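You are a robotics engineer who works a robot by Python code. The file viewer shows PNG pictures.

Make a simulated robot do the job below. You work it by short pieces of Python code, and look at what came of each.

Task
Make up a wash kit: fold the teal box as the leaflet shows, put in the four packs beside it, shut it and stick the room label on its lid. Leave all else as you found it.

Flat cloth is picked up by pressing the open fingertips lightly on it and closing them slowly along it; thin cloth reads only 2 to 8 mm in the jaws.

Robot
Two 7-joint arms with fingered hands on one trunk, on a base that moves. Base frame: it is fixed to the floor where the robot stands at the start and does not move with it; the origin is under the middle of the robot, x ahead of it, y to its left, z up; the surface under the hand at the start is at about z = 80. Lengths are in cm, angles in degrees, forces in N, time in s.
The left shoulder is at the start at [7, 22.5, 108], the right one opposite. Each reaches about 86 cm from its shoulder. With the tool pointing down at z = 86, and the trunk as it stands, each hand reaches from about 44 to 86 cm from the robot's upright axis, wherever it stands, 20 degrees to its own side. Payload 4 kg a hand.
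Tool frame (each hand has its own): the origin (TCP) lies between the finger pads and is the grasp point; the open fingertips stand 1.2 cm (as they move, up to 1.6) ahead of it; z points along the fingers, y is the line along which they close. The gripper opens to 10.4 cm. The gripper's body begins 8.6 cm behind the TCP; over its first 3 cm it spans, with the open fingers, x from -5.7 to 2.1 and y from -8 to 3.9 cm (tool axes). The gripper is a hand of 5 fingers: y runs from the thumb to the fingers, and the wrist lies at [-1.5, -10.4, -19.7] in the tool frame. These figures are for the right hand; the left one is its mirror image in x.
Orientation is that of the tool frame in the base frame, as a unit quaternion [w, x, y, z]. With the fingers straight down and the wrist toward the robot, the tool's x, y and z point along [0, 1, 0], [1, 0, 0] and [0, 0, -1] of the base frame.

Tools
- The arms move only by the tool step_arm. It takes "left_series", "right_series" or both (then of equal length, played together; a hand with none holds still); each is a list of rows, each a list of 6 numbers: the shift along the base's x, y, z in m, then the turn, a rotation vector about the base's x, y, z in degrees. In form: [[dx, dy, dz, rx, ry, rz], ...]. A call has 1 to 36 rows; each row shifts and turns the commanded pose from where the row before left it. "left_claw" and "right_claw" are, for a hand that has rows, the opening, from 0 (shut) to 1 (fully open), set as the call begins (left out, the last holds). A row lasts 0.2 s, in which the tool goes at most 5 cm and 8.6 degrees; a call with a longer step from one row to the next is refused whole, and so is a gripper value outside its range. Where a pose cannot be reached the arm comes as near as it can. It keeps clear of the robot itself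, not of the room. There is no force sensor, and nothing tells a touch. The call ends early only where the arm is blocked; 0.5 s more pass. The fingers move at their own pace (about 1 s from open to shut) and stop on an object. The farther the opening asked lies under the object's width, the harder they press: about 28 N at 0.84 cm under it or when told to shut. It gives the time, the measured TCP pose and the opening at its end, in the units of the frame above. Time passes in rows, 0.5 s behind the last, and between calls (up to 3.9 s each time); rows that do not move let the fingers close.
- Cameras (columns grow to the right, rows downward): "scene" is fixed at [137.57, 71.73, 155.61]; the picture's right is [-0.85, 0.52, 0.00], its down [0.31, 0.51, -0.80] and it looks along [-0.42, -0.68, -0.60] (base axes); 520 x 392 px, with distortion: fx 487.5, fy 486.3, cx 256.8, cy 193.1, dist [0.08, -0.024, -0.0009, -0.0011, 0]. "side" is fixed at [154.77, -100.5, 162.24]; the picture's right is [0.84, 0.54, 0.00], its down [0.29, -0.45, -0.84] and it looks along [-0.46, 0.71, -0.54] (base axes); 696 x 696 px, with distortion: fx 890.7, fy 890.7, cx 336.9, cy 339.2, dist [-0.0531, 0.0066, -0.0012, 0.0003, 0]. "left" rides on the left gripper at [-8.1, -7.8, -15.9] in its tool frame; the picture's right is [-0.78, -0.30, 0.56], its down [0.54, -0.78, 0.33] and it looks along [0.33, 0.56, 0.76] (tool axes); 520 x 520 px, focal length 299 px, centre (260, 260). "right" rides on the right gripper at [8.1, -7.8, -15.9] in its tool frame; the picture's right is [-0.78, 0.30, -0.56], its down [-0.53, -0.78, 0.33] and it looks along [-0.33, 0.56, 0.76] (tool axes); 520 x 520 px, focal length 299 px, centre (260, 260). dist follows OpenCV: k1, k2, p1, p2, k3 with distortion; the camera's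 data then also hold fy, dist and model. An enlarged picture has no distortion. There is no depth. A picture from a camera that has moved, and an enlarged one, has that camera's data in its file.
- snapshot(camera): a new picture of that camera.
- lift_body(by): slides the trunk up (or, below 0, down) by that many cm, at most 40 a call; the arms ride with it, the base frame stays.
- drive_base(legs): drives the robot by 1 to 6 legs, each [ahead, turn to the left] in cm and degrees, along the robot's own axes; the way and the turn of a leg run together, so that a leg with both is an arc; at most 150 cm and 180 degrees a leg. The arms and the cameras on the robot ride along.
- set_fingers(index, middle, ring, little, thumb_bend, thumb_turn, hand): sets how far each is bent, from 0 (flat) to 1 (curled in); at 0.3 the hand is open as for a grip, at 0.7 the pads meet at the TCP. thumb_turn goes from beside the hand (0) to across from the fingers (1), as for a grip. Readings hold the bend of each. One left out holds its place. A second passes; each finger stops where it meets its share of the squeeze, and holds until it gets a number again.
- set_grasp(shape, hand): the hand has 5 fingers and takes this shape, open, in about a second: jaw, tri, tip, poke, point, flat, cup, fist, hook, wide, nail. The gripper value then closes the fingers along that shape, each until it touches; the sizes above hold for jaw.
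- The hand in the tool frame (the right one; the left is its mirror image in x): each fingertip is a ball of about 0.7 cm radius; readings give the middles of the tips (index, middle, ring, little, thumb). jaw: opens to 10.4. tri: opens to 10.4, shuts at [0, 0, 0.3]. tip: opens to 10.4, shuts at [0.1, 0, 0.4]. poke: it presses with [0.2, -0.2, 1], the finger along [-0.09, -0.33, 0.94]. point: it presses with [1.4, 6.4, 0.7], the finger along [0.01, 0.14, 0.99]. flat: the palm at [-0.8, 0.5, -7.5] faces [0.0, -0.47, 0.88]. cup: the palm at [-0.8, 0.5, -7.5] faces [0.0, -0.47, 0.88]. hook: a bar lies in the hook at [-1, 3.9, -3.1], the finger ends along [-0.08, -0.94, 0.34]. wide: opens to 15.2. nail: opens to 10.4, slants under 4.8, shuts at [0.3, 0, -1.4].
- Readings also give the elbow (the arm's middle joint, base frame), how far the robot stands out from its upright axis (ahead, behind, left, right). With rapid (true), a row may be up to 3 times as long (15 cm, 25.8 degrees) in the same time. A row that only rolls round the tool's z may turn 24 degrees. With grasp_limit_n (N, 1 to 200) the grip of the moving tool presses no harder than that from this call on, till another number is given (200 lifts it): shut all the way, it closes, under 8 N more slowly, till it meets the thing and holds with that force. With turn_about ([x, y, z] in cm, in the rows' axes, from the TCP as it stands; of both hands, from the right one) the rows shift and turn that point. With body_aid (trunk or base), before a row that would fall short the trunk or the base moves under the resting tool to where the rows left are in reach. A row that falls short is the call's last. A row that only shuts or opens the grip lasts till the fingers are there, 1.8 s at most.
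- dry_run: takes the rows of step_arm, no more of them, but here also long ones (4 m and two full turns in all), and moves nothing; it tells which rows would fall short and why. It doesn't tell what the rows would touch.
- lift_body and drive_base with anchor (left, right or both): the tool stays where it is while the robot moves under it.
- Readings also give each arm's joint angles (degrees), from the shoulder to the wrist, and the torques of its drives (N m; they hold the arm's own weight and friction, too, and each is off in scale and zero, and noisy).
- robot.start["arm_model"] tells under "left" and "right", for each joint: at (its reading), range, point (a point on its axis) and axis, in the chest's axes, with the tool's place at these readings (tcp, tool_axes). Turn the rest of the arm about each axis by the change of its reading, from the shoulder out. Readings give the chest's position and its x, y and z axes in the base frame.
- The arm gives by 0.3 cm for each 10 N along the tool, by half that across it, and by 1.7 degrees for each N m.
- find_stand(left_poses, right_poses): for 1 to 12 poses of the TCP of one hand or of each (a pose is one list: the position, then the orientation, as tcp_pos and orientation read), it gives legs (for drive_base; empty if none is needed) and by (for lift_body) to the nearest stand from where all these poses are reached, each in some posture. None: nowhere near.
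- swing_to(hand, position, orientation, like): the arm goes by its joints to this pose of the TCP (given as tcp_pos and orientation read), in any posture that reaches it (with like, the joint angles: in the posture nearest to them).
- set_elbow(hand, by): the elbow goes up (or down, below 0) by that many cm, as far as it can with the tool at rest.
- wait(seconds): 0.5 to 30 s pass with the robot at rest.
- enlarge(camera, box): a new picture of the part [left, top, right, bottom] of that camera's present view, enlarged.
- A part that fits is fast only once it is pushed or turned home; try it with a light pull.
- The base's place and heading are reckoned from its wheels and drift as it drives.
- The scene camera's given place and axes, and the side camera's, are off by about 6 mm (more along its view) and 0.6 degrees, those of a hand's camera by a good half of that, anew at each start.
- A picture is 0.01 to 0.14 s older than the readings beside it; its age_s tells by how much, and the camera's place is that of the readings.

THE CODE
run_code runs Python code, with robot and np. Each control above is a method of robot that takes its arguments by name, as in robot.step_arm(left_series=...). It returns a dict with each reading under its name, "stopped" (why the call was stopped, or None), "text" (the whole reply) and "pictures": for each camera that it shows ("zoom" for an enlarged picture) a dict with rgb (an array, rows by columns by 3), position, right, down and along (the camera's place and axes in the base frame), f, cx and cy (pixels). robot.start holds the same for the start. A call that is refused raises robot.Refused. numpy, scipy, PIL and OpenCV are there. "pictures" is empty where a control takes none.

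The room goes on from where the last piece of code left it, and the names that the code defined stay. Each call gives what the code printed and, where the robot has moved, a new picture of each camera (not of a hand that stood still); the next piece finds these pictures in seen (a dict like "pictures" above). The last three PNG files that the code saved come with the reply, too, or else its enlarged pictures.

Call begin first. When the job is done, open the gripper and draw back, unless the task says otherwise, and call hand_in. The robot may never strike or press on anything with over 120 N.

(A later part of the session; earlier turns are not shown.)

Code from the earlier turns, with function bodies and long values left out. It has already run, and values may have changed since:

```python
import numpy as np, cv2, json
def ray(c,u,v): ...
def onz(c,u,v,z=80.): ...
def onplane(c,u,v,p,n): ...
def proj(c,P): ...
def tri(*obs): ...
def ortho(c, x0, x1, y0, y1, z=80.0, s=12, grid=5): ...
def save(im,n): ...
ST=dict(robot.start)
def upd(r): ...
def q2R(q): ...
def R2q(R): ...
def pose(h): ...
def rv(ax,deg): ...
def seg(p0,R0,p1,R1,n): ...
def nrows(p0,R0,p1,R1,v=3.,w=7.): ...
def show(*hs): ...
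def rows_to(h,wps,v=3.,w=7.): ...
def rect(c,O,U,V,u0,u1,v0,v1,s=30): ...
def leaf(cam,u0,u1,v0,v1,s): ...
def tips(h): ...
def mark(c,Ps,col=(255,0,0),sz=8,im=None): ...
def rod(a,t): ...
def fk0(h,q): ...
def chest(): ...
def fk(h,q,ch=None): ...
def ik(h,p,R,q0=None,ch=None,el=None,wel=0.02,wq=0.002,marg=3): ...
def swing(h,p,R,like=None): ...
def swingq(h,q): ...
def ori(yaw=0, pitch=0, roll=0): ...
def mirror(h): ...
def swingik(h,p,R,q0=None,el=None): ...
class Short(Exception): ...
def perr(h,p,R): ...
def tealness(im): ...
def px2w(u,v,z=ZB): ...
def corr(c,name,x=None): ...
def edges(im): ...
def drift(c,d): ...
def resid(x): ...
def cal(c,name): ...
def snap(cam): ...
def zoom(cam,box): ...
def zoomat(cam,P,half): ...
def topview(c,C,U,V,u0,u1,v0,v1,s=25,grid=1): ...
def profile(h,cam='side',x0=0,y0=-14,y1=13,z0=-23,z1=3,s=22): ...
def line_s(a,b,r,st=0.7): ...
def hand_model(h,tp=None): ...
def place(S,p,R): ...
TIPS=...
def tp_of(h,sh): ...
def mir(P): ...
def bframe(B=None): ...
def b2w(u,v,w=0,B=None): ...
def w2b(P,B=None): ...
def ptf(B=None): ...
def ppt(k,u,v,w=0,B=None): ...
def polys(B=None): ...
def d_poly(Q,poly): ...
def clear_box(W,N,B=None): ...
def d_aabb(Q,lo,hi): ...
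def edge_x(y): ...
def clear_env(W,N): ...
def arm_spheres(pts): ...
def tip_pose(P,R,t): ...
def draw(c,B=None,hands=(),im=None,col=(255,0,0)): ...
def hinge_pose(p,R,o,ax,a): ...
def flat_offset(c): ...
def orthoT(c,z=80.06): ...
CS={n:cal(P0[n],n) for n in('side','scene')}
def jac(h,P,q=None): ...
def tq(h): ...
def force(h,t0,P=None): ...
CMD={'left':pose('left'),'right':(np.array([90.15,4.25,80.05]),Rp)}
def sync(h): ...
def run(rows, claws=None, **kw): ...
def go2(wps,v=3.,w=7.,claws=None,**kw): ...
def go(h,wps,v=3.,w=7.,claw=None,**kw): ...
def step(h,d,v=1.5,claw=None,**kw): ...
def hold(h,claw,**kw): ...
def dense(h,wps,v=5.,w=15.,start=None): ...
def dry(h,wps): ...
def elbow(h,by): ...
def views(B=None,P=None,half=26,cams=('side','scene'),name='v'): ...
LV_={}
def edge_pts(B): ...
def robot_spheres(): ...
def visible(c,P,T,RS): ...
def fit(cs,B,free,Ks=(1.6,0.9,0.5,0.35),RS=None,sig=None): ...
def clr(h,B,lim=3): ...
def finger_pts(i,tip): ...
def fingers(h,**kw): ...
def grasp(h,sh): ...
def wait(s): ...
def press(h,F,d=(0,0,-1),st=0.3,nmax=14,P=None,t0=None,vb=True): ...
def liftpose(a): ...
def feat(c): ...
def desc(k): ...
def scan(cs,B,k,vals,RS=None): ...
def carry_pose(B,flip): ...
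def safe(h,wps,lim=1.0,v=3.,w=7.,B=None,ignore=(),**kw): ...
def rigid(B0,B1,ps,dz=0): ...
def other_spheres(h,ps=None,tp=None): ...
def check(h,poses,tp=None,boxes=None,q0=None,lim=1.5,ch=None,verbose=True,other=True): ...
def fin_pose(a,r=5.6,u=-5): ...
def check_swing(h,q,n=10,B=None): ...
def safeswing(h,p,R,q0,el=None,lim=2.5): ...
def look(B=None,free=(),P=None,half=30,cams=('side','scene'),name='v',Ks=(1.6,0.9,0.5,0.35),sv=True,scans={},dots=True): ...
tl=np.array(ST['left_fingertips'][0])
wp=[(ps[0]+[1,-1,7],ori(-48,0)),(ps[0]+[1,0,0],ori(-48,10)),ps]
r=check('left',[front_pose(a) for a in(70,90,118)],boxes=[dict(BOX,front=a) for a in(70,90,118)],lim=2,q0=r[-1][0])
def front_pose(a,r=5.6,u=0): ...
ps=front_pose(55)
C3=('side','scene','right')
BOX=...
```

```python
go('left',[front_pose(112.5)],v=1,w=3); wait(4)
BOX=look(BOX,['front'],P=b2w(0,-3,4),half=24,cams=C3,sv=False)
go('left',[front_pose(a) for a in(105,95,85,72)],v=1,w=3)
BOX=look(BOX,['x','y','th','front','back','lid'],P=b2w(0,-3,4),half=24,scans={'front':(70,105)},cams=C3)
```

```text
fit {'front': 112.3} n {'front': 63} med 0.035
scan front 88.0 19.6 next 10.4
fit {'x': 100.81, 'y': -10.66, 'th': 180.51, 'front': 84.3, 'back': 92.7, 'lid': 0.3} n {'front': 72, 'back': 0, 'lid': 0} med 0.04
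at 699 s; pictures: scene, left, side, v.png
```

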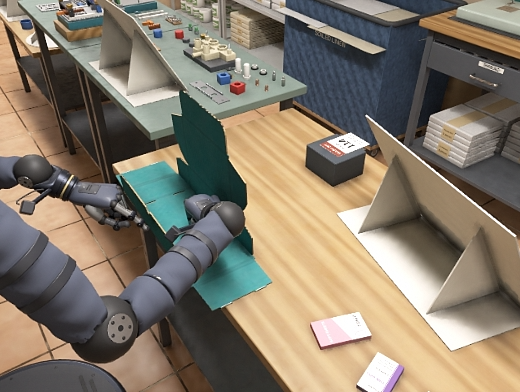

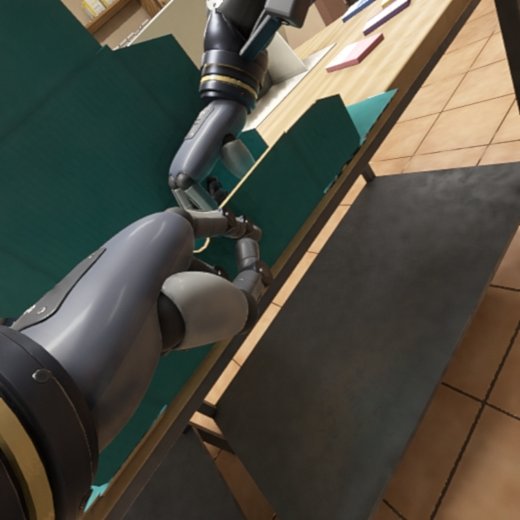

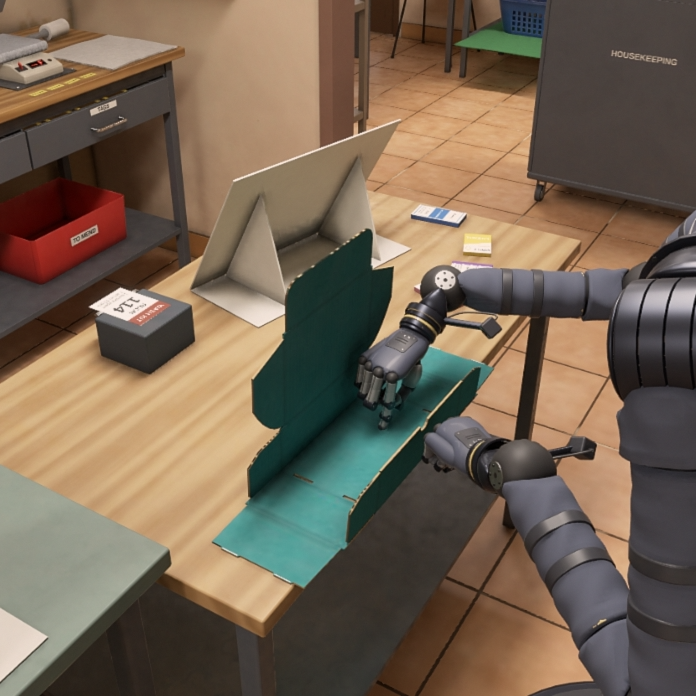

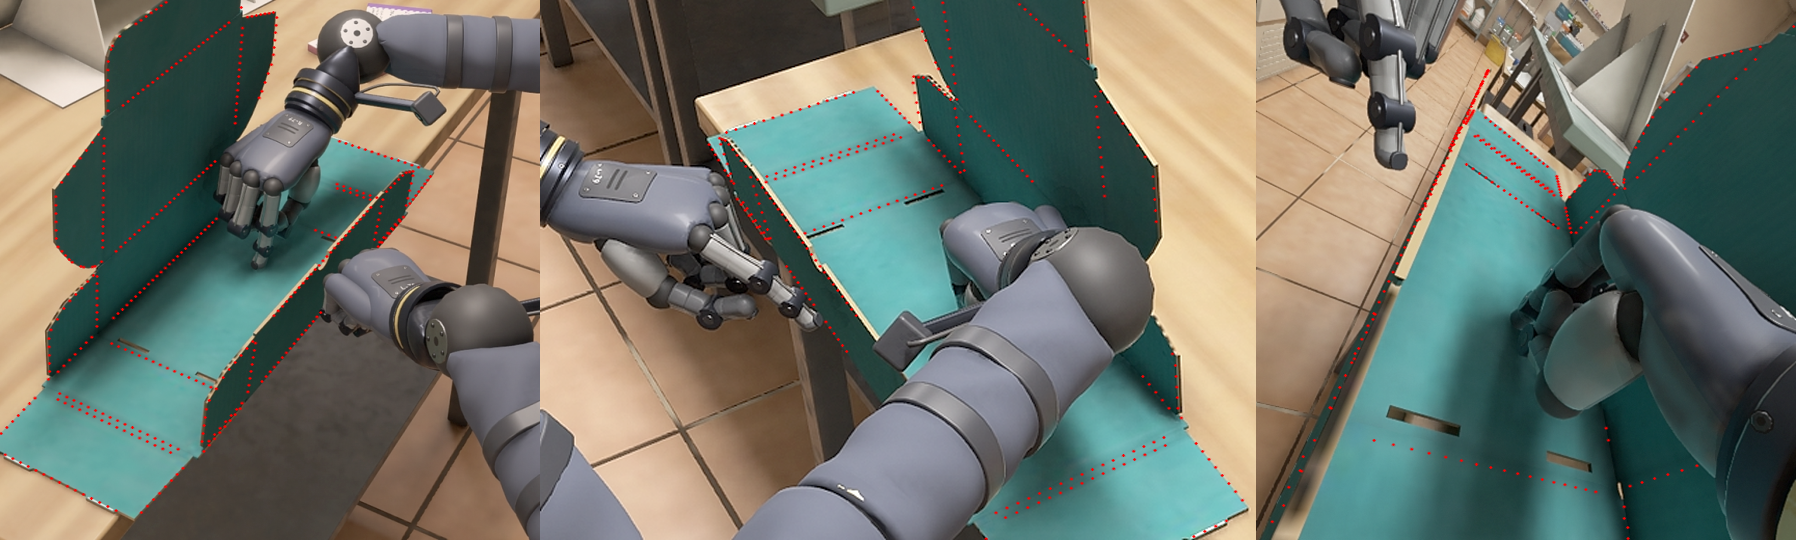

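```python
go('left',[front_pose(a) for a in(85,95,105,110,114.8)],v=1,w=3); wait(10)
BOX=look(dict(BOX,front=114),['front'],P=b2w(0,-3,4),half=24,cams=C3,sv=False)
go('left',[front_pose(a) for a in(105,95,85,72)],v=1,w=3)
safe('left',[(CMD['left'][0]+[4,-8,0],None),([118,-36,84],ori(-45,25))],B=dict(BOX,front=88),lim=0.3)
BOX=look(dict(BOX,front=89),['x','y','th','front','back','lid'],P=b2w(0,-1,4),half=22)
```

```text
fit {'front': 114.1} n {'front': 64} med 0.052
fit {'x': 100.85, 'y': -10.6, 'th': 180.49, 'front': 87.8, 'back': 91.9, 'lid': 1.2} n {'front': 48, 'back': 0, 'lid': 0} med 0.033
at 714 s; pictures: scene, left, side, v.png
```

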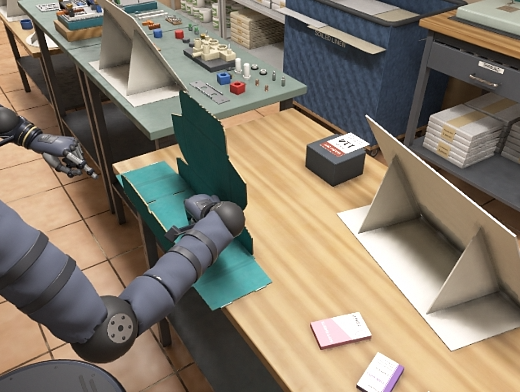

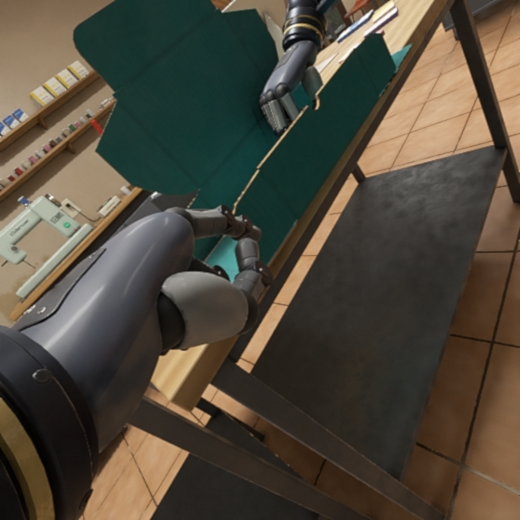

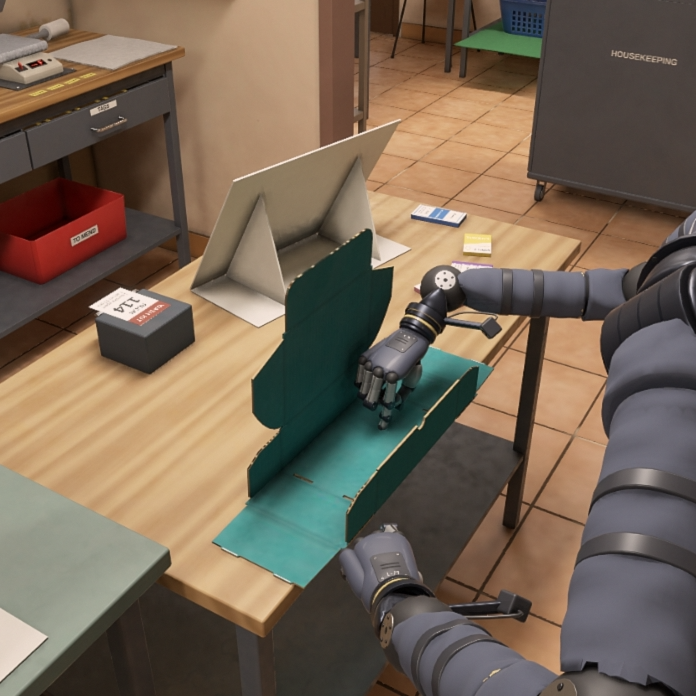

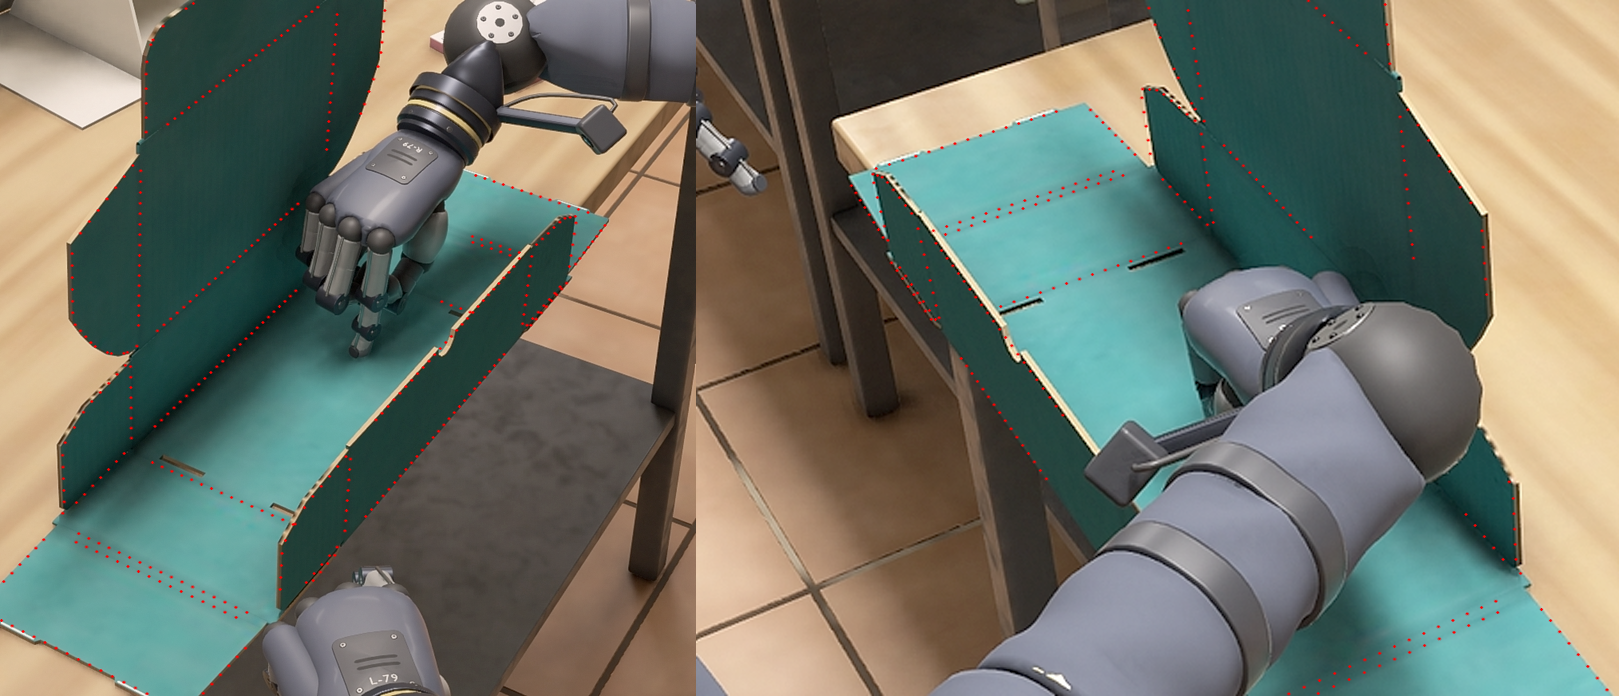

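```python
step('right',[0,0,3.0]); sync('right')
tr=np.array(ST['right_fingertips'][0]); Rp=ori(84,18); pin=tip_pose(b2w(-3.5,0.0,0.87+0.7),Rp,tr)
safe('right',[pin],lim=0.4,v=2); t0=press('right',19,vb=False); print(w2b(tips('right')[0]),force('right',t0))
def ear_pose(h,k,e,yaw,pit=28,r=4.8,hh=3.8,t=None):
    s=1 if k[-1]=='P' else -1; f=-1 if k[1]=='f' else 1
    t=np.array(TIPS['point'][0])*[-1 if h=='left' else 1,1,1] if t is None else t
    return tip_pose(ppt(k,s*(11.8+r),f*(7.7+hh),-0.85,dict(BOX,**{k:e})),ori(yaw+BOX['th']-180,pit),t)
def efp(h,e): return ear_pose(h,'efM' if h=='left' else 'efP',e,-mirror(h)*np.interp(e,[0,100],[35,85]),hh=np.interp(e,[40,100],[4.0,3.3]))
def ebp(h,e): return ear_pose(h,'ebM' if h=='left' else 'ebP',e,-mirror(h)*np.interp(e,[0,100],[108,80]),hh=np.interp(e,[40,100],[4.0,3.3]),r=np.interp(e,[0,60],[5.6,4.9]))
Es=[-15,0,30,60,90,120]
r=check('left',[efp('left',e) for e in Es],boxes=[dict(BOX,efM=max(0,e)) for e in Es],lim=2)
r=check('left',[ebp('left',e) for e in Es],boxes=[dict(BOX,efM=93,ebM=max(0,e)) for e in Es],lim=2,q0=r[-1][0])
```

```text
[-3.71 -0.14  0.85] [ 5.2  -0.32 24.01]
0 [114.7 -31.   81. ] ik 0.0 [-33  51 -16 121  14  -6  17] el [153. -59. 105.] {'efM': (1.37, 'index3')}
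1 [113.5 -31.4  81. ] ik 0.0 [-30  53 -18 120  15  -6  17] el [152. -59. 105.] {'efM': (0.15, 'index3')}
2 [109.7 -32.1  81.1] ik 0.0 [  6  69 -53 109   8   9  37] el [140. -64. 111.] {'efM': (0.13, 'index3')}
3 [106.2 -31.1  80.9] ik 0.0 [ 34  65 -77  97 -15  25  62] el [134. -63. 112.] {'efM': (0.11, 'index3')}
4 [103.7 -28.9  80.6] ik 0.0 [ 46  56 -83  83 -25  42  69] el [128. -60. 110.] {'efM': (0.08, 'index3')}
5 [103.3 -26.4  80.5] ik 0.0 [ 48  52 -85  80 -27  45  70] el [126. -58. 110.] {'efM': (0.02, 'index3')}
0 [ 88.2 -32.6  81.1] ik 6.3 [ 64  17 -87   7 -34  93  53] el [114. -41. 110.] {'green': (1.87, 'cuff'), 'ebM': (1.38, 'index3')}
1 [ 89.6 -33.   81.1] ik 5.3 [ 63  18 -89   7 -32  94  52] el [114. -41. 110.] {'green': (1.82, 'cuff'), 'ebM': (-0.04, 'index3')}
2 [ 93.1 -32.7  81. ] ik 0.6 [ 60  19 -87   7 -29  95  54] el [115. -42. 109.] {'green': (1.72, 'cuff'), 'gleaf': (1.62, 'arm'), 'ebM': (-0.01, 'index3')}
3 [ 95.8 -31.2  80.7] ik 3.7 [ 57  18 -82   5 -29  95  56] el [116. -42. 107.] {'green': (1.09, 'arm'), 'gleaf': (1.59, 'arm'), 'ebM': (0.04, 'index3')}
4 [ 97.7 -29.   80.3] ik 7.5 [ 54  17 -75   5 -31  93  58] el [117. -41. 106.] {'green': (-1.58, 'arm'), 'ebM': (0.08, 'index3')}
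5 [ 97.7 -26.4  80.2] ik 8.8 [ 53  15 -69   5 -36  91  60] el [117. -40. 105.] {'green': (-2.38, 'arm'), 'ebM': (0.13, 'index3')}
at 721 s; pictures: scene, right, side
```

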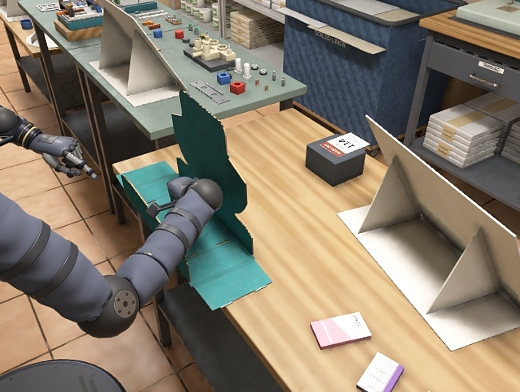

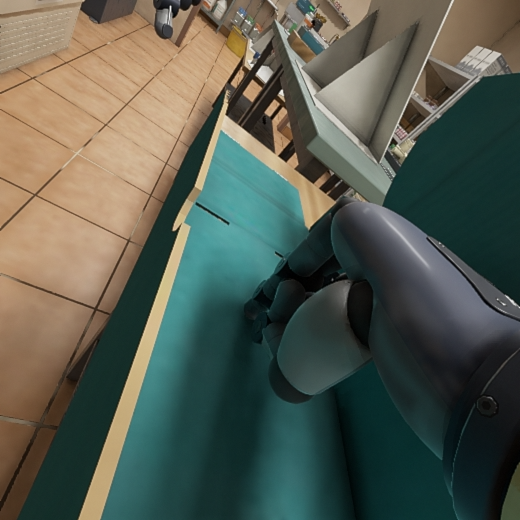

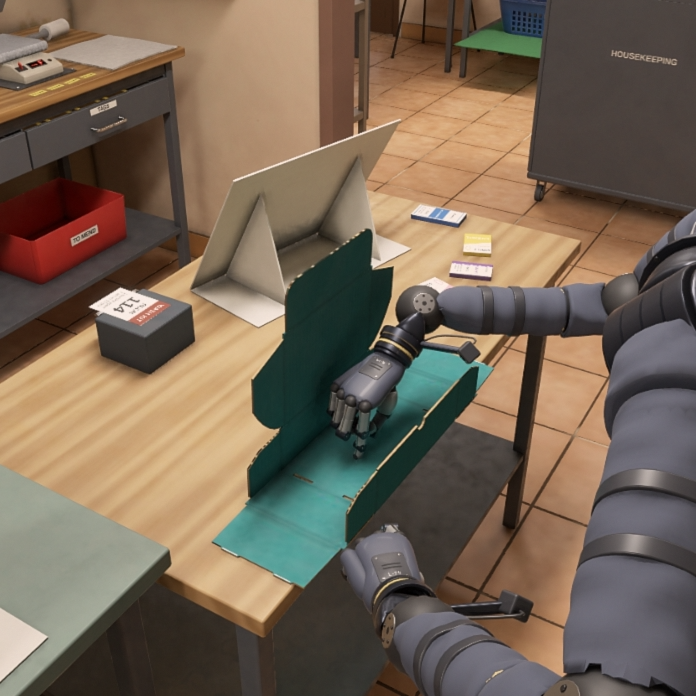

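```python
def efp(h,e): return ear_pose(h,'efM' if h=='left' else 'efP',e,-mirror(h)*np.interp(e,[0,110],[30,78]),pit=22,hh=np.interp(e,[40,100],[4.0,3.3]))
r=check('left',[efp('left',e) for e in Es],boxes=[dict(BOX,efM=max(0,e)) for e in Es],lim=1.5)
safe('left',[efp('left',-25)],lim=0.5)
go('left',[efp('left',e) for e in range(-10,61,10)],v=1,w=4)
BOX=look(BOX,['x','y','th','front','efM'],P=b2w(-10,-1,4),half=16,scans={'efM':(20,80)},name='v1')
go('left',[efp('left',e) for e in (70,80,90,100,110,118)],v=1,w=4)
BOX=look(BOX,['x','y','th','front','efM'],P=b2w(-10,-1,4),half=16,scans={'efM':(80,130)},name='v2'); show('left')
```

```text
0 [115.3 -30.8  81.6] ik 0.0 [-35  47 -14 127  10 -19  20] el [154. -57. 104.] {'efM': (1.37, 'index3')}
1 [114.1 -31.2  81.6] ik 0.0 [-32  49 -15 126  12 -20  20] el [153. -58. 104.] {'efM': (0.15, 'index3')}
2 [110.5 -31.9  81.7] ik 0.0 [ -6  67 -40 117  28  -7  18] el [143. -63. 110.] {'efM': (0.13, 'index3')}
3 [107.2 -31.1  81.5] ik 0.0 [ 48  69 -96 107  11   7  43] el [133. -63. 115.] {'efM': (0.1, 'index3')}
4 [104.8 -29.2  81.2] ik 0.0 [  66   61 -113   97    0   20   56] el [127. -61. 116.] {'efM': (0.06, 'index3')}
5 [104.1 -26.7  81.1] ik 0.0 [  70   54 -117   91   -4   27   59] el [124. -59. 116.] {'efM': (0.02, 'index3')}
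scan efM 64.0 13.1 next 4.9
fit {'x': 100.94, 'y': -10.62, 'th': 180.02, 'front': 91.6, 'efM': 61.9} n {'front': 43, 'efM': 24} med 0.036
scan efM 120.0 13.8 next 7.9
fit {'x': 100.83, 'y': -10.56, 'th': 180.21, 'front': 90.7, 'efM': 122.2} n {'front': 16, 'efM': 11} med 0.035
left [104.   -26.78  80.83] z [-0.08  0.37 -0.93] y [-0.2   0.91  0.38] w 0.0 J [77.4, 50.2, -128.8, 89.6, 13.8, 28.4, 45.1] el [120.97, -57.59, 118.4]
at 729 s; pictures: scene, left, side, v1.png, v2.png
```

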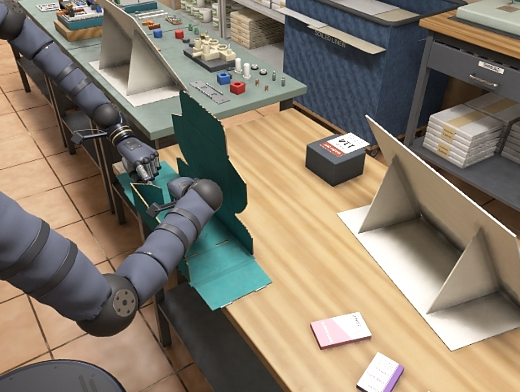

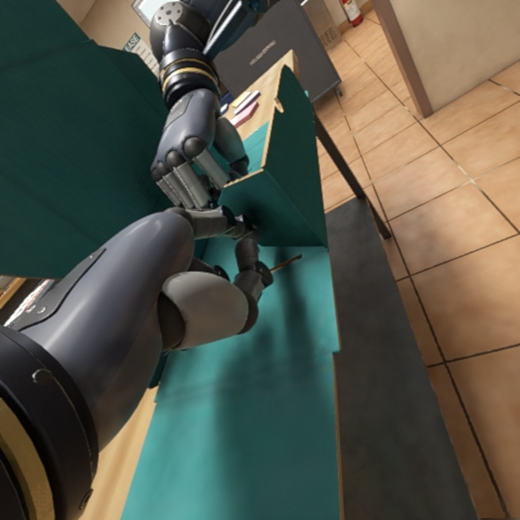

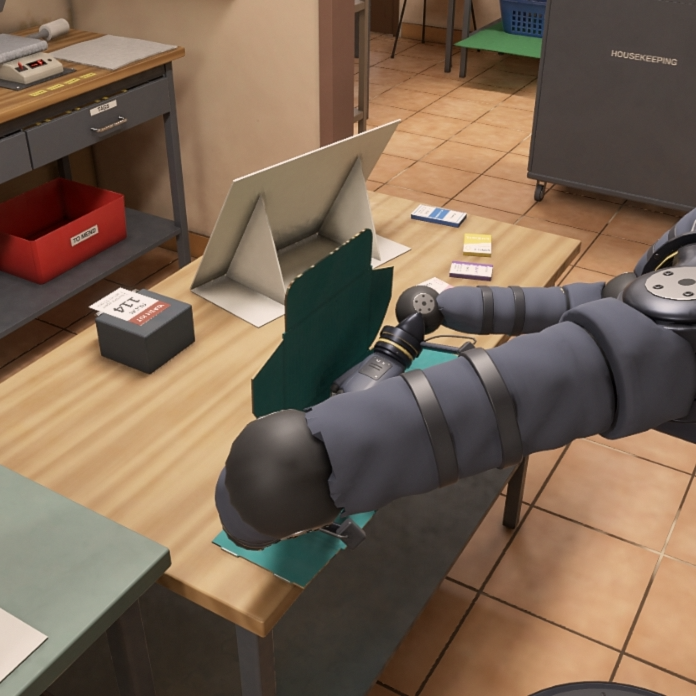

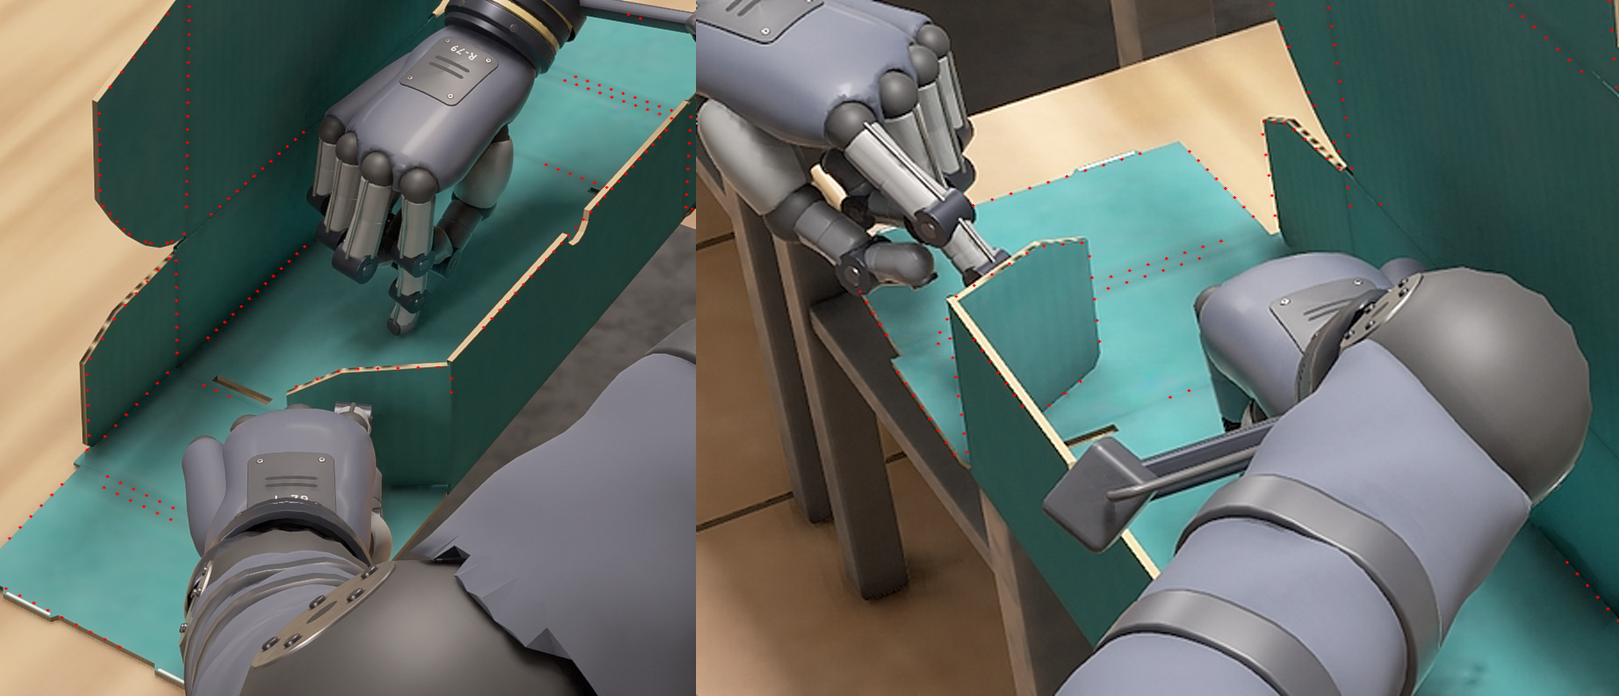

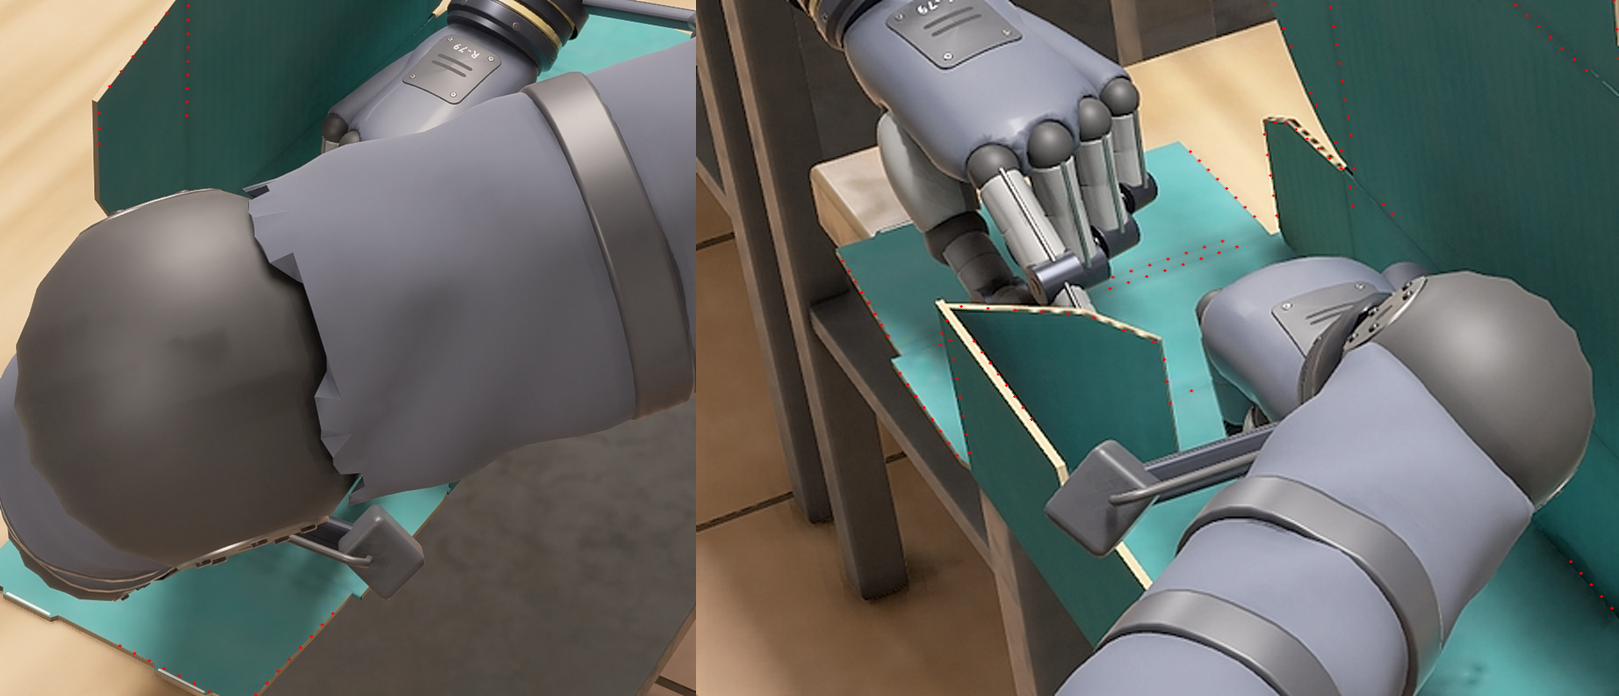

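```python
print(ST['time_s'])
go('left',[efp('left',e) for e in (110,100,85,70,55)],v=1.5,w=5); print(ST['time_s'])
BOX=look(BOX,['x','y','th','front','efM'],P=b2w(-10,-1,4),half=16,scans={'efM':(56,120)},name='v2',cams=('side','scene','left'))
```

```text
729.4
731.5
scan efM 82.0 15.0 next 8.6
fit {'x': 100.8, 'y': -10.67, 'th': 180.43, 'front': 88.7, 'efM': 83.1} n {'front': 78, 'efM': 44} med 0.037
at 732 s; pictures: scene, left, side, v2.png
```

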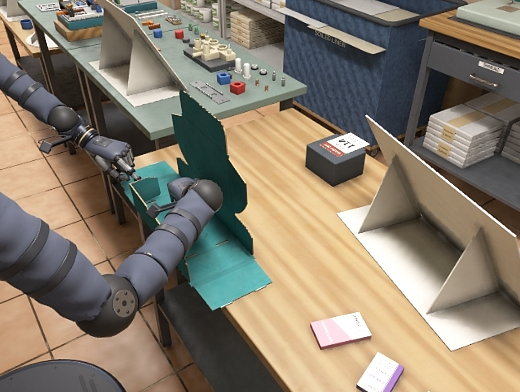

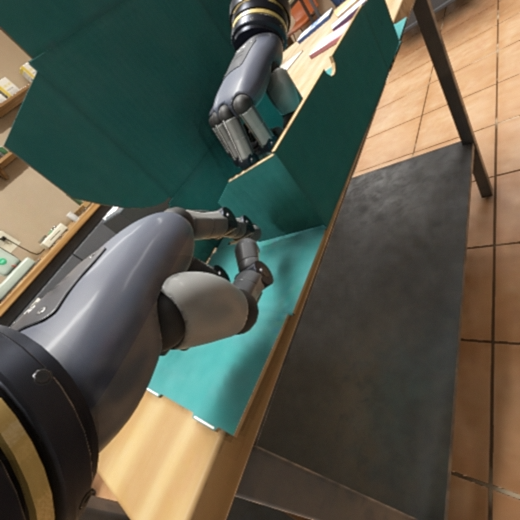

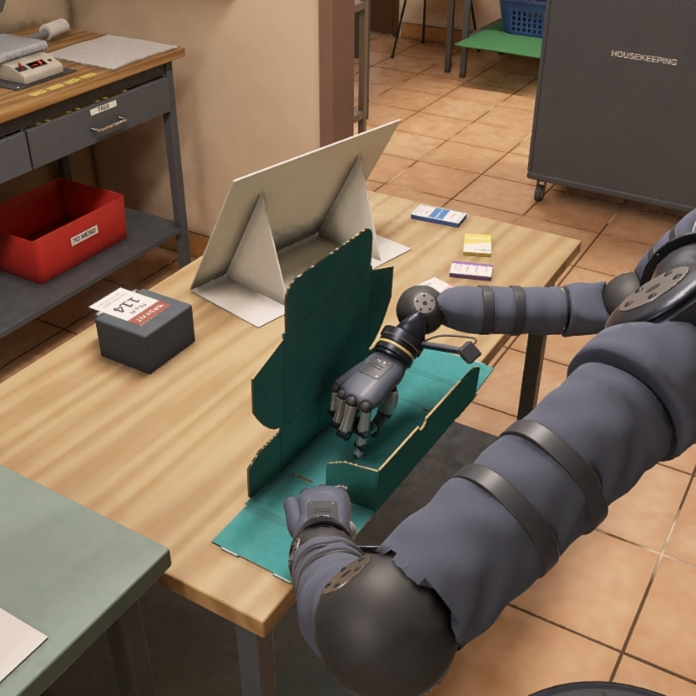

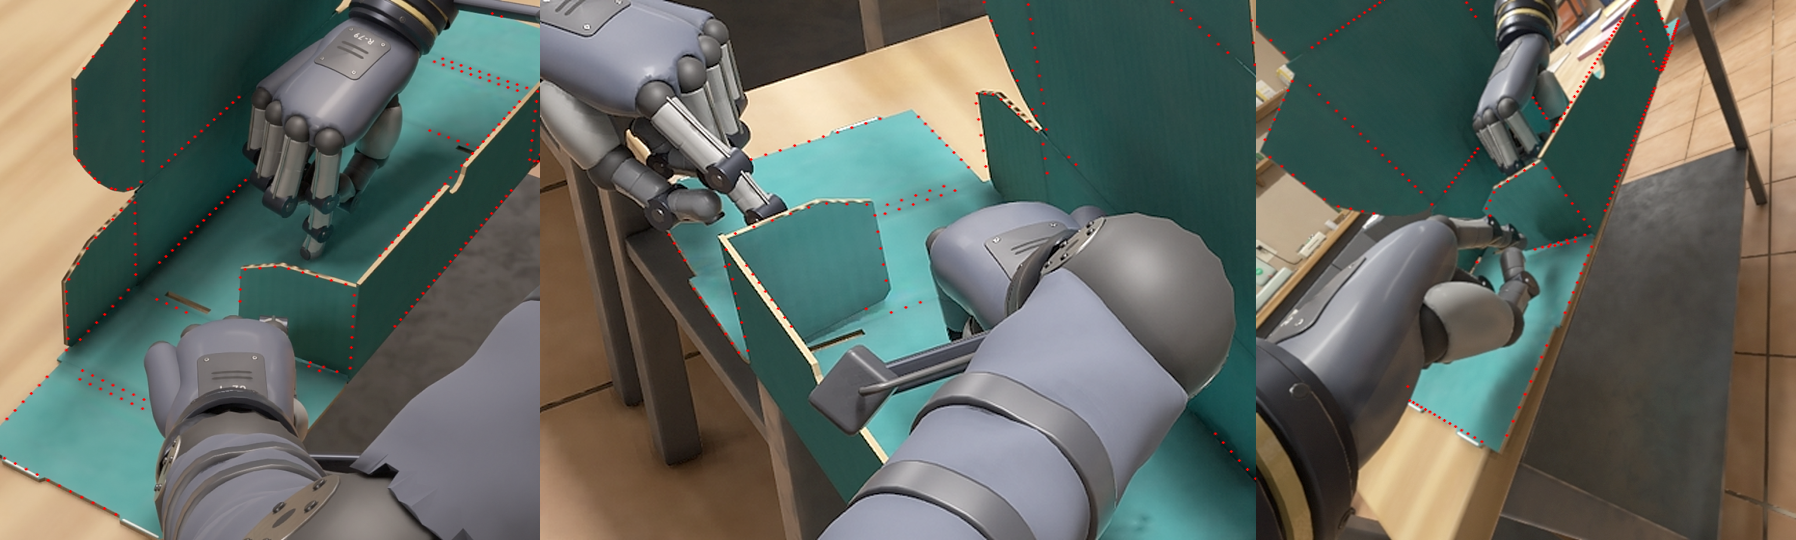

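```python
CL=('side','scene','left')
go('left',[efp('left',e) for e in (70,85,100,108,114)],v=1.5,w=5); wait(15)
BOX=look(dict(BOX,efM=117),['front','efM'],P=b2w(-10,-1,4),half=16,name='v1',cams=CL)
go('left',[efp('left',e) for e in (105,95,85,70)],v=1.5,w=5)
BOX=look(BOX,['x','y','th','front','efM'],P=b2w(-10,-1,4),half=16,scans={'efM':(72,120)},name='v2',cams=CL)
S,N=hand_model('left'); m=N!='index3'
for e in (-15,0,20,40,60,80,100,118):
    out=[]
    for yaw in range(-10,-100,-10):
        row=[]
        for pit in (-10,0,10,20):
            p,R=ear_pose('left','ebM',e,yaw,pit,r=5.9,hh=3.9); W=place(S,p,R); c=clear_box(W[m],N[m],dict(BOX,ebM=max(e,0))); c2=clear_box(W,N,dict(BOX,ebM=max(e,0)))
            row.append(min(min(v[0] for v in c.values()),c2['ebM'][0]+1))
        out.append(row)
    print(e); print(np.array(out).T.round(1))
```

```text
fit {'front': 83.8, 'efM': 115.1} n {'front': 47, 'efM': 30} med 0.052
scan efM 92.0 14.3 next 7.2
fit {'x': 100.77, 'y': -10.65, 'th': 180.39, 'front': 83.9, 'efM': 88.9} n {'front': 52, 'efM': 37} med 0.054
-15
[[-0.4  0.   0.4  0.6  0.8  1.1  1.4  1.6  1.7]
 [ 0.   0.1  0.2  0.3  0.4  0.8  1.2  1.6  1.7]
 [ 0.   0.2  0.1  0.   0.2  0.6  1.1  1.5  1.7]
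 [-0.4 -0.2 -0.   0.2  0.4  0.8  1.1  1.4  1.7]]
0
[[-0.4 -0.4 -0.3 -0.2 -0.2 -0.1  0.   0.1  0.2]
 [-0.7 -0.7 -0.6 -0.5 -0.4 -0.2 -0.1  0.1  0.2]
 [-0.7 -0.8 -0.8 -0.7 -0.6 -0.4 -0.2  0.   0.2]
 [-0.4 -0.5 -0.6 -0.8 -0.7 -0.5 -0.3 -0.   0.2]]
20
[[-0.3 -0.2 -0.2 -0.1  0.   0.1  0.2  0.3  0.4]
 [-0.6 -0.5 -0.4 -0.2 -0.1  0.1  0.2  0.4  0.5]
 [-0.8 -0.7 -0.6 -0.4 -0.2  0.   0.2  0.4  0.6]
 [-0.6 -0.8 -0.7 -0.5 -0.3 -0.   0.2  0.4  0.7]]
40
[[-0.2 -0.1  0.   0.1  0.2  0.3  0.4  0.4  0.5]
 [-0.4 -0.2 -0.1  0.   0.2  0.3  0.5  0.6  0.7]
 [-0.6 -0.4 -0.2 -0.   0.2  0.4  0.6  0.7  0.9]
 [-0.7 -0.5 -0.3 -0.   0.2  0.4  0.6  0.9  1. ]]
60
[[ 0.   0.1  0.2  0.3  0.4  0.4  0.5  0.2 -0.5]
 [-0.1  0.   0.2  0.3  0.4  0.6  0.7  0.8  0.8]
 [-0.2 -0.   0.2  0.4  0.6  0.7  0.9  1.   1.1]
 [-0.3 -0.1  0.2  0.4  0.6  0.8  1.   1.1  1.1]]
80
[[ 0.2  0.2  0.3  0.4  0.4  0.5 -0.2 -1.2 -1.1]
 [ 0.2  0.3  0.4  0.6  0.7  0.7  0.8  0.5 -0.2]
 [ 0.2  0.4  0.5  0.7  0.8  1.   1.1  1.1  1.1]
 [ 0.2  0.4  0.6  0.8  1.   1.1  1.1  1.1  1.1]]
100
[[-0.4 -0.1  0.2  0.5  0.5  0.5 -0.4 -1.1 -1.5]
 [-0.9 -0.3  0.2  0.7  0.8  0.8  0.4 -0.8 -1.4]
 [-0.9 -0.1  0.5  1.   1.   1.1  1.1  0.7 -0.3]
 [-0.8 -0.   0.5  0.9  1.1  1.1  1.1  1.1  1.1]]
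118
[[ 0.4  0.3 -0.2  0.1  0.3  0.2 -0.7 -1.4 -1.4]
 [ 0.  -0.4 -0.8 -0.6 -0.1  0.5 -0.1 -1.1 -1.3]
 [-0.3 -0.9 -0.7 -0.7 -0.1  0.5  0.7 -0.7 -1.1]
 [-1.4 -0.9 -0.7 -0.6 -0.1  0.6  1.1  0.8 -0. ]]
at 751 s; pictures: scene, left, side, v1.png, v2.png
```

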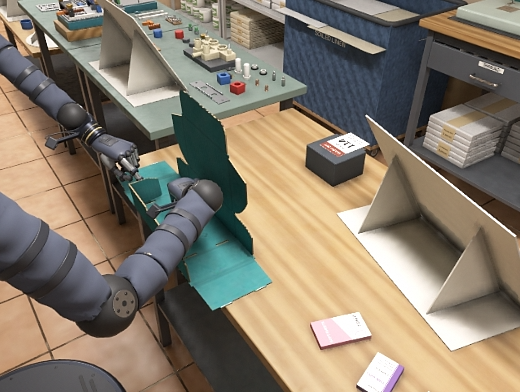

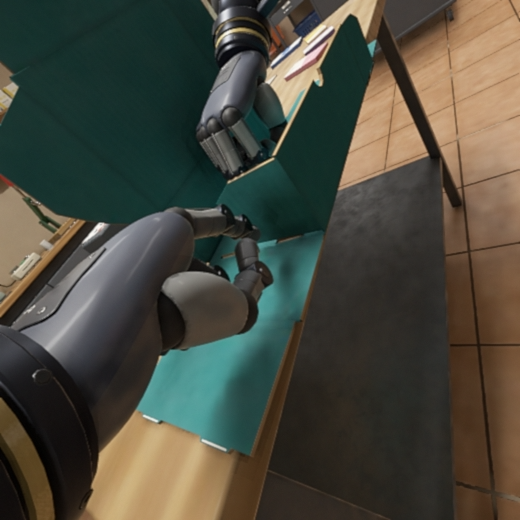

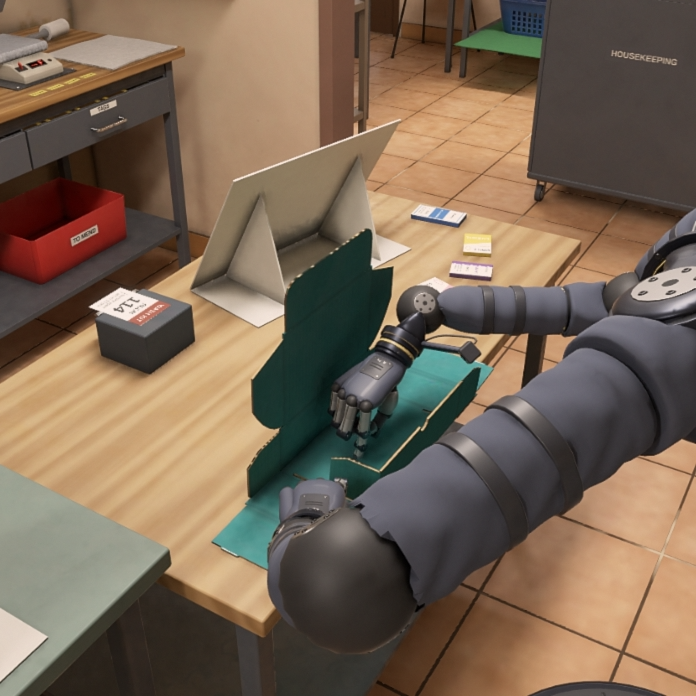

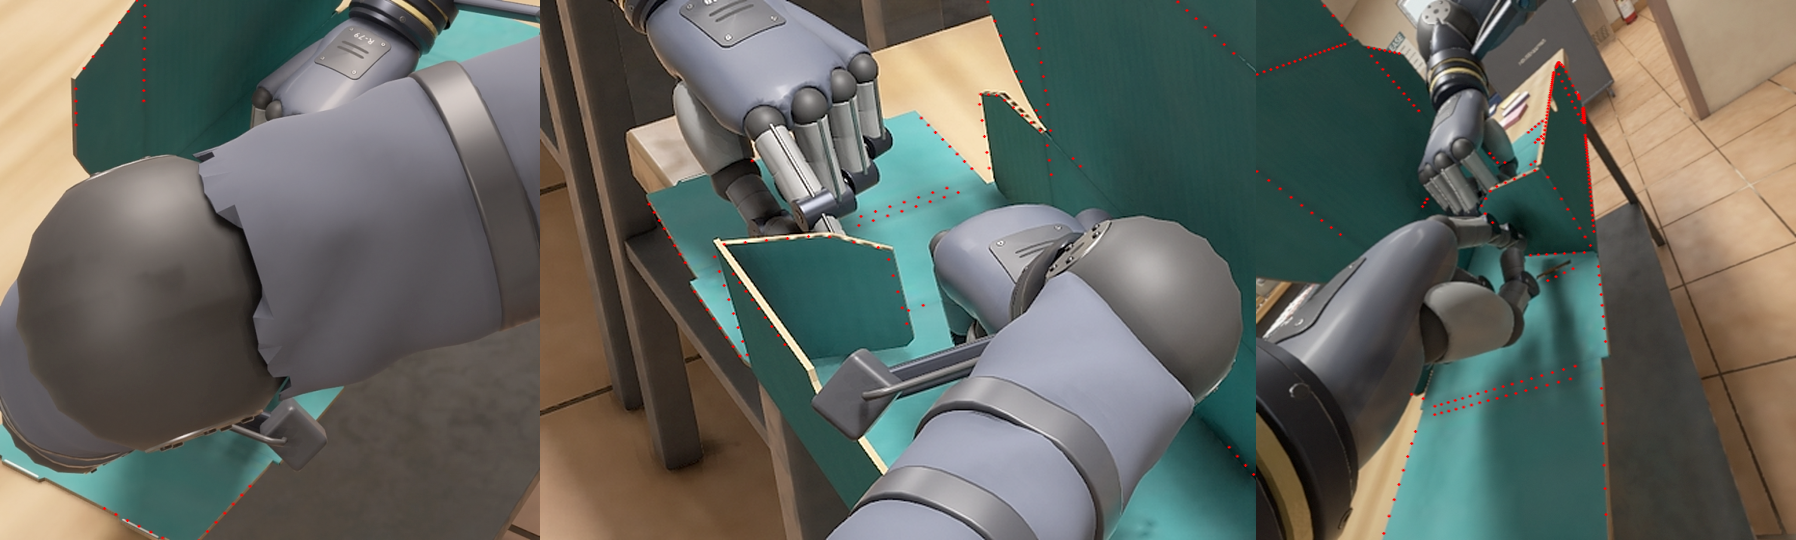

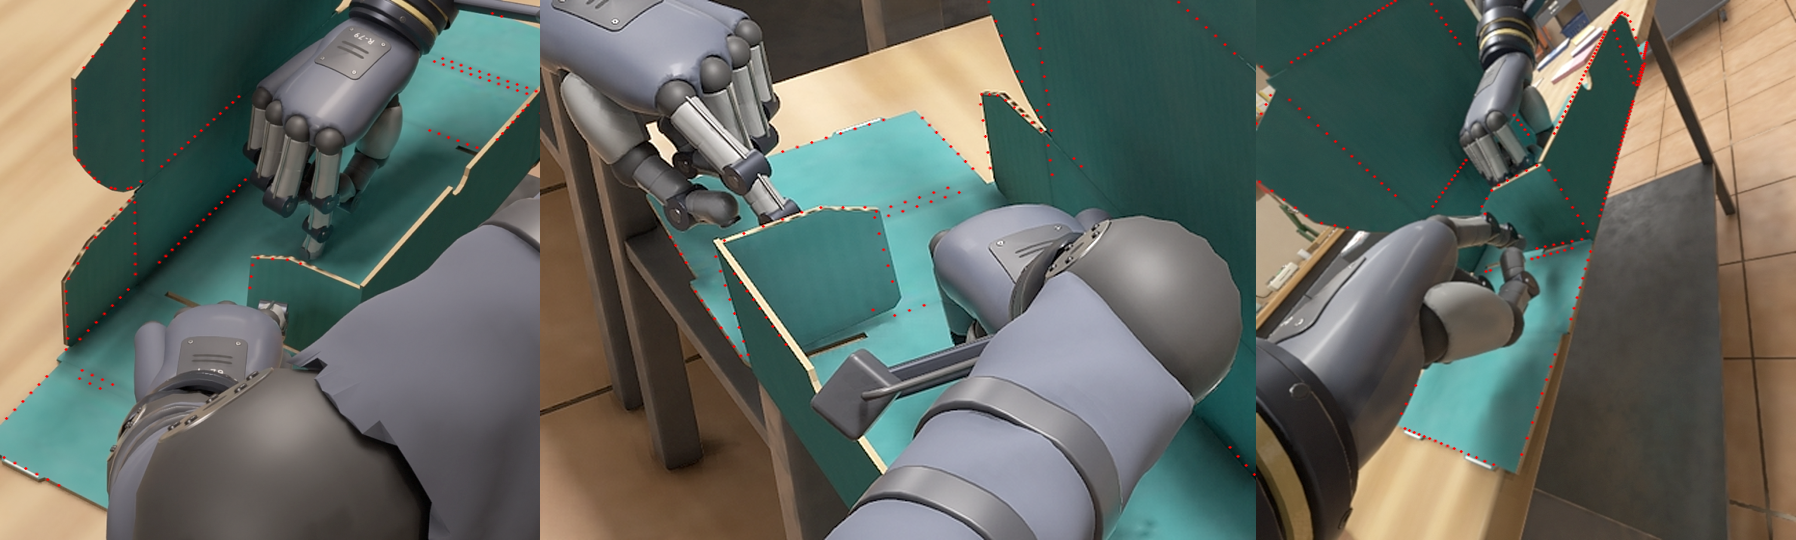

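```python
BOX['front']=85.
def ebp(h,e): return ear_pose(h,'ebM' if h=='left' else 'ebP',e,-mirror(h)*np.interp(e,[0,60,118],[92,80,72]),pit=np.interp(e,[0,60,100],[2,12,20]),hh=np.interp(e,[40,100],[3.8,3.3]),r=np.interp(e,[0,60,118],[6.0,5.4,5.2]))
ps=ebp('left',-20)
wp=[(CMD['left'][0]+[0,-6,2],None),(ps[0]+[6,-6,3],ps[1]),(ps[0]+[0,-5,1],ps[1]),ps]
r=check('left',dense('left',wp,5,15),lim=2)
r=check('left',[ebp('left',e) for e in Es],boxes=[dict(BOX,ebM=max(0,e)) for e in Es],lim=2,q0=r[-1][0]); dry('left',wp+[ebp('left',e) for e in Es])
```

```text
0 [106.5 -33.6  82.7] ik 0.0 [  70   69 -119  103   19   17   39] el [131. -63. 119.] {}
1 [106.5 -36.6  83.7] ik 0.0 [  75   72 -123  101   14   22   44] el [132. -64. 120.] {}
2 [102.7 -37.8  84.7] ik 0.0 [  91   62 -138   92    2   30   59] el [126. -62. 123.] {}
3 [ 98.8 -39.   85.7] ik 0.0 [  96   51 -143   80   -4   41   65] el [121. -58. 125.] {}
4 [ 94.9 -40.1  86.7] ik 0.0 [  96   41 -144   65   -8   54   66] el [117. -54. 126.] {'gleaf': (1.11, 'arm')}
5 [ 91.9 -39.6  85.7] ik 0.0 [  91   36 -142   54   -6   59   66] el [115. -51. 123.] {'gleaf': (1.47, 'arm')}
6 [ 88.9 -39.1  84.7] ik 0.0 [  84   29 -139   38   -4   66   65] el [114. -48. 120.] {}
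7 [ 88.9 -36.6  84.2] ik 0.0 [  85   28 -139   41   -4   63   67] el [113. -47. 120.] {}
8 [ 88.9 -34.1  83.7] ik 0.0 [  85   26 -139   43   -4   60   68] el [113. -46. 120.] {}
0 [ 89.4 -34.3  83.7] ik 0.0 [  85   27 -139   46   -4   59   68] el [113. -47. 121.] {'ebM': (1.6, 'index3')}
1 [ 90.9 -34.8  83.6] ik 0.0 [  87   30 -140   52   -5   56   67] el [114. -48. 122.] {'ebM': (0.07, 'index3')}
2 [ 94.5 -34.2  83. ] ik 0.0 [  88   38 -139   66   -2   46   66] el [116. -52. 122.] {'ebM': (0.1, 'index3')}
3 [ 97.3 -32.2  82.2] ik 0.0 [  86   44 -135   76    1   37   63] el [118. -55. 122.] {'ebM': (0.12, 'index3')}
4 [ 98.7 -29.5  81.3] ik 0.0 [  79   47 -128   81    6   32   58] el [120. -56. 119.] {'ebM': (0.13, 'index3')}
5 [ 98.7 -26.7  81. ] ik 0.0 [  75   47 -123   84    9   25   55] el [120. -56. 118.] {'ebM': (0.12, 'index3'), 'efM': (1.85, 'thumb3'), 'dustM': (1.82, 'palm')}
['every row is in reach']
at 751 s; pictures: scene, side
```

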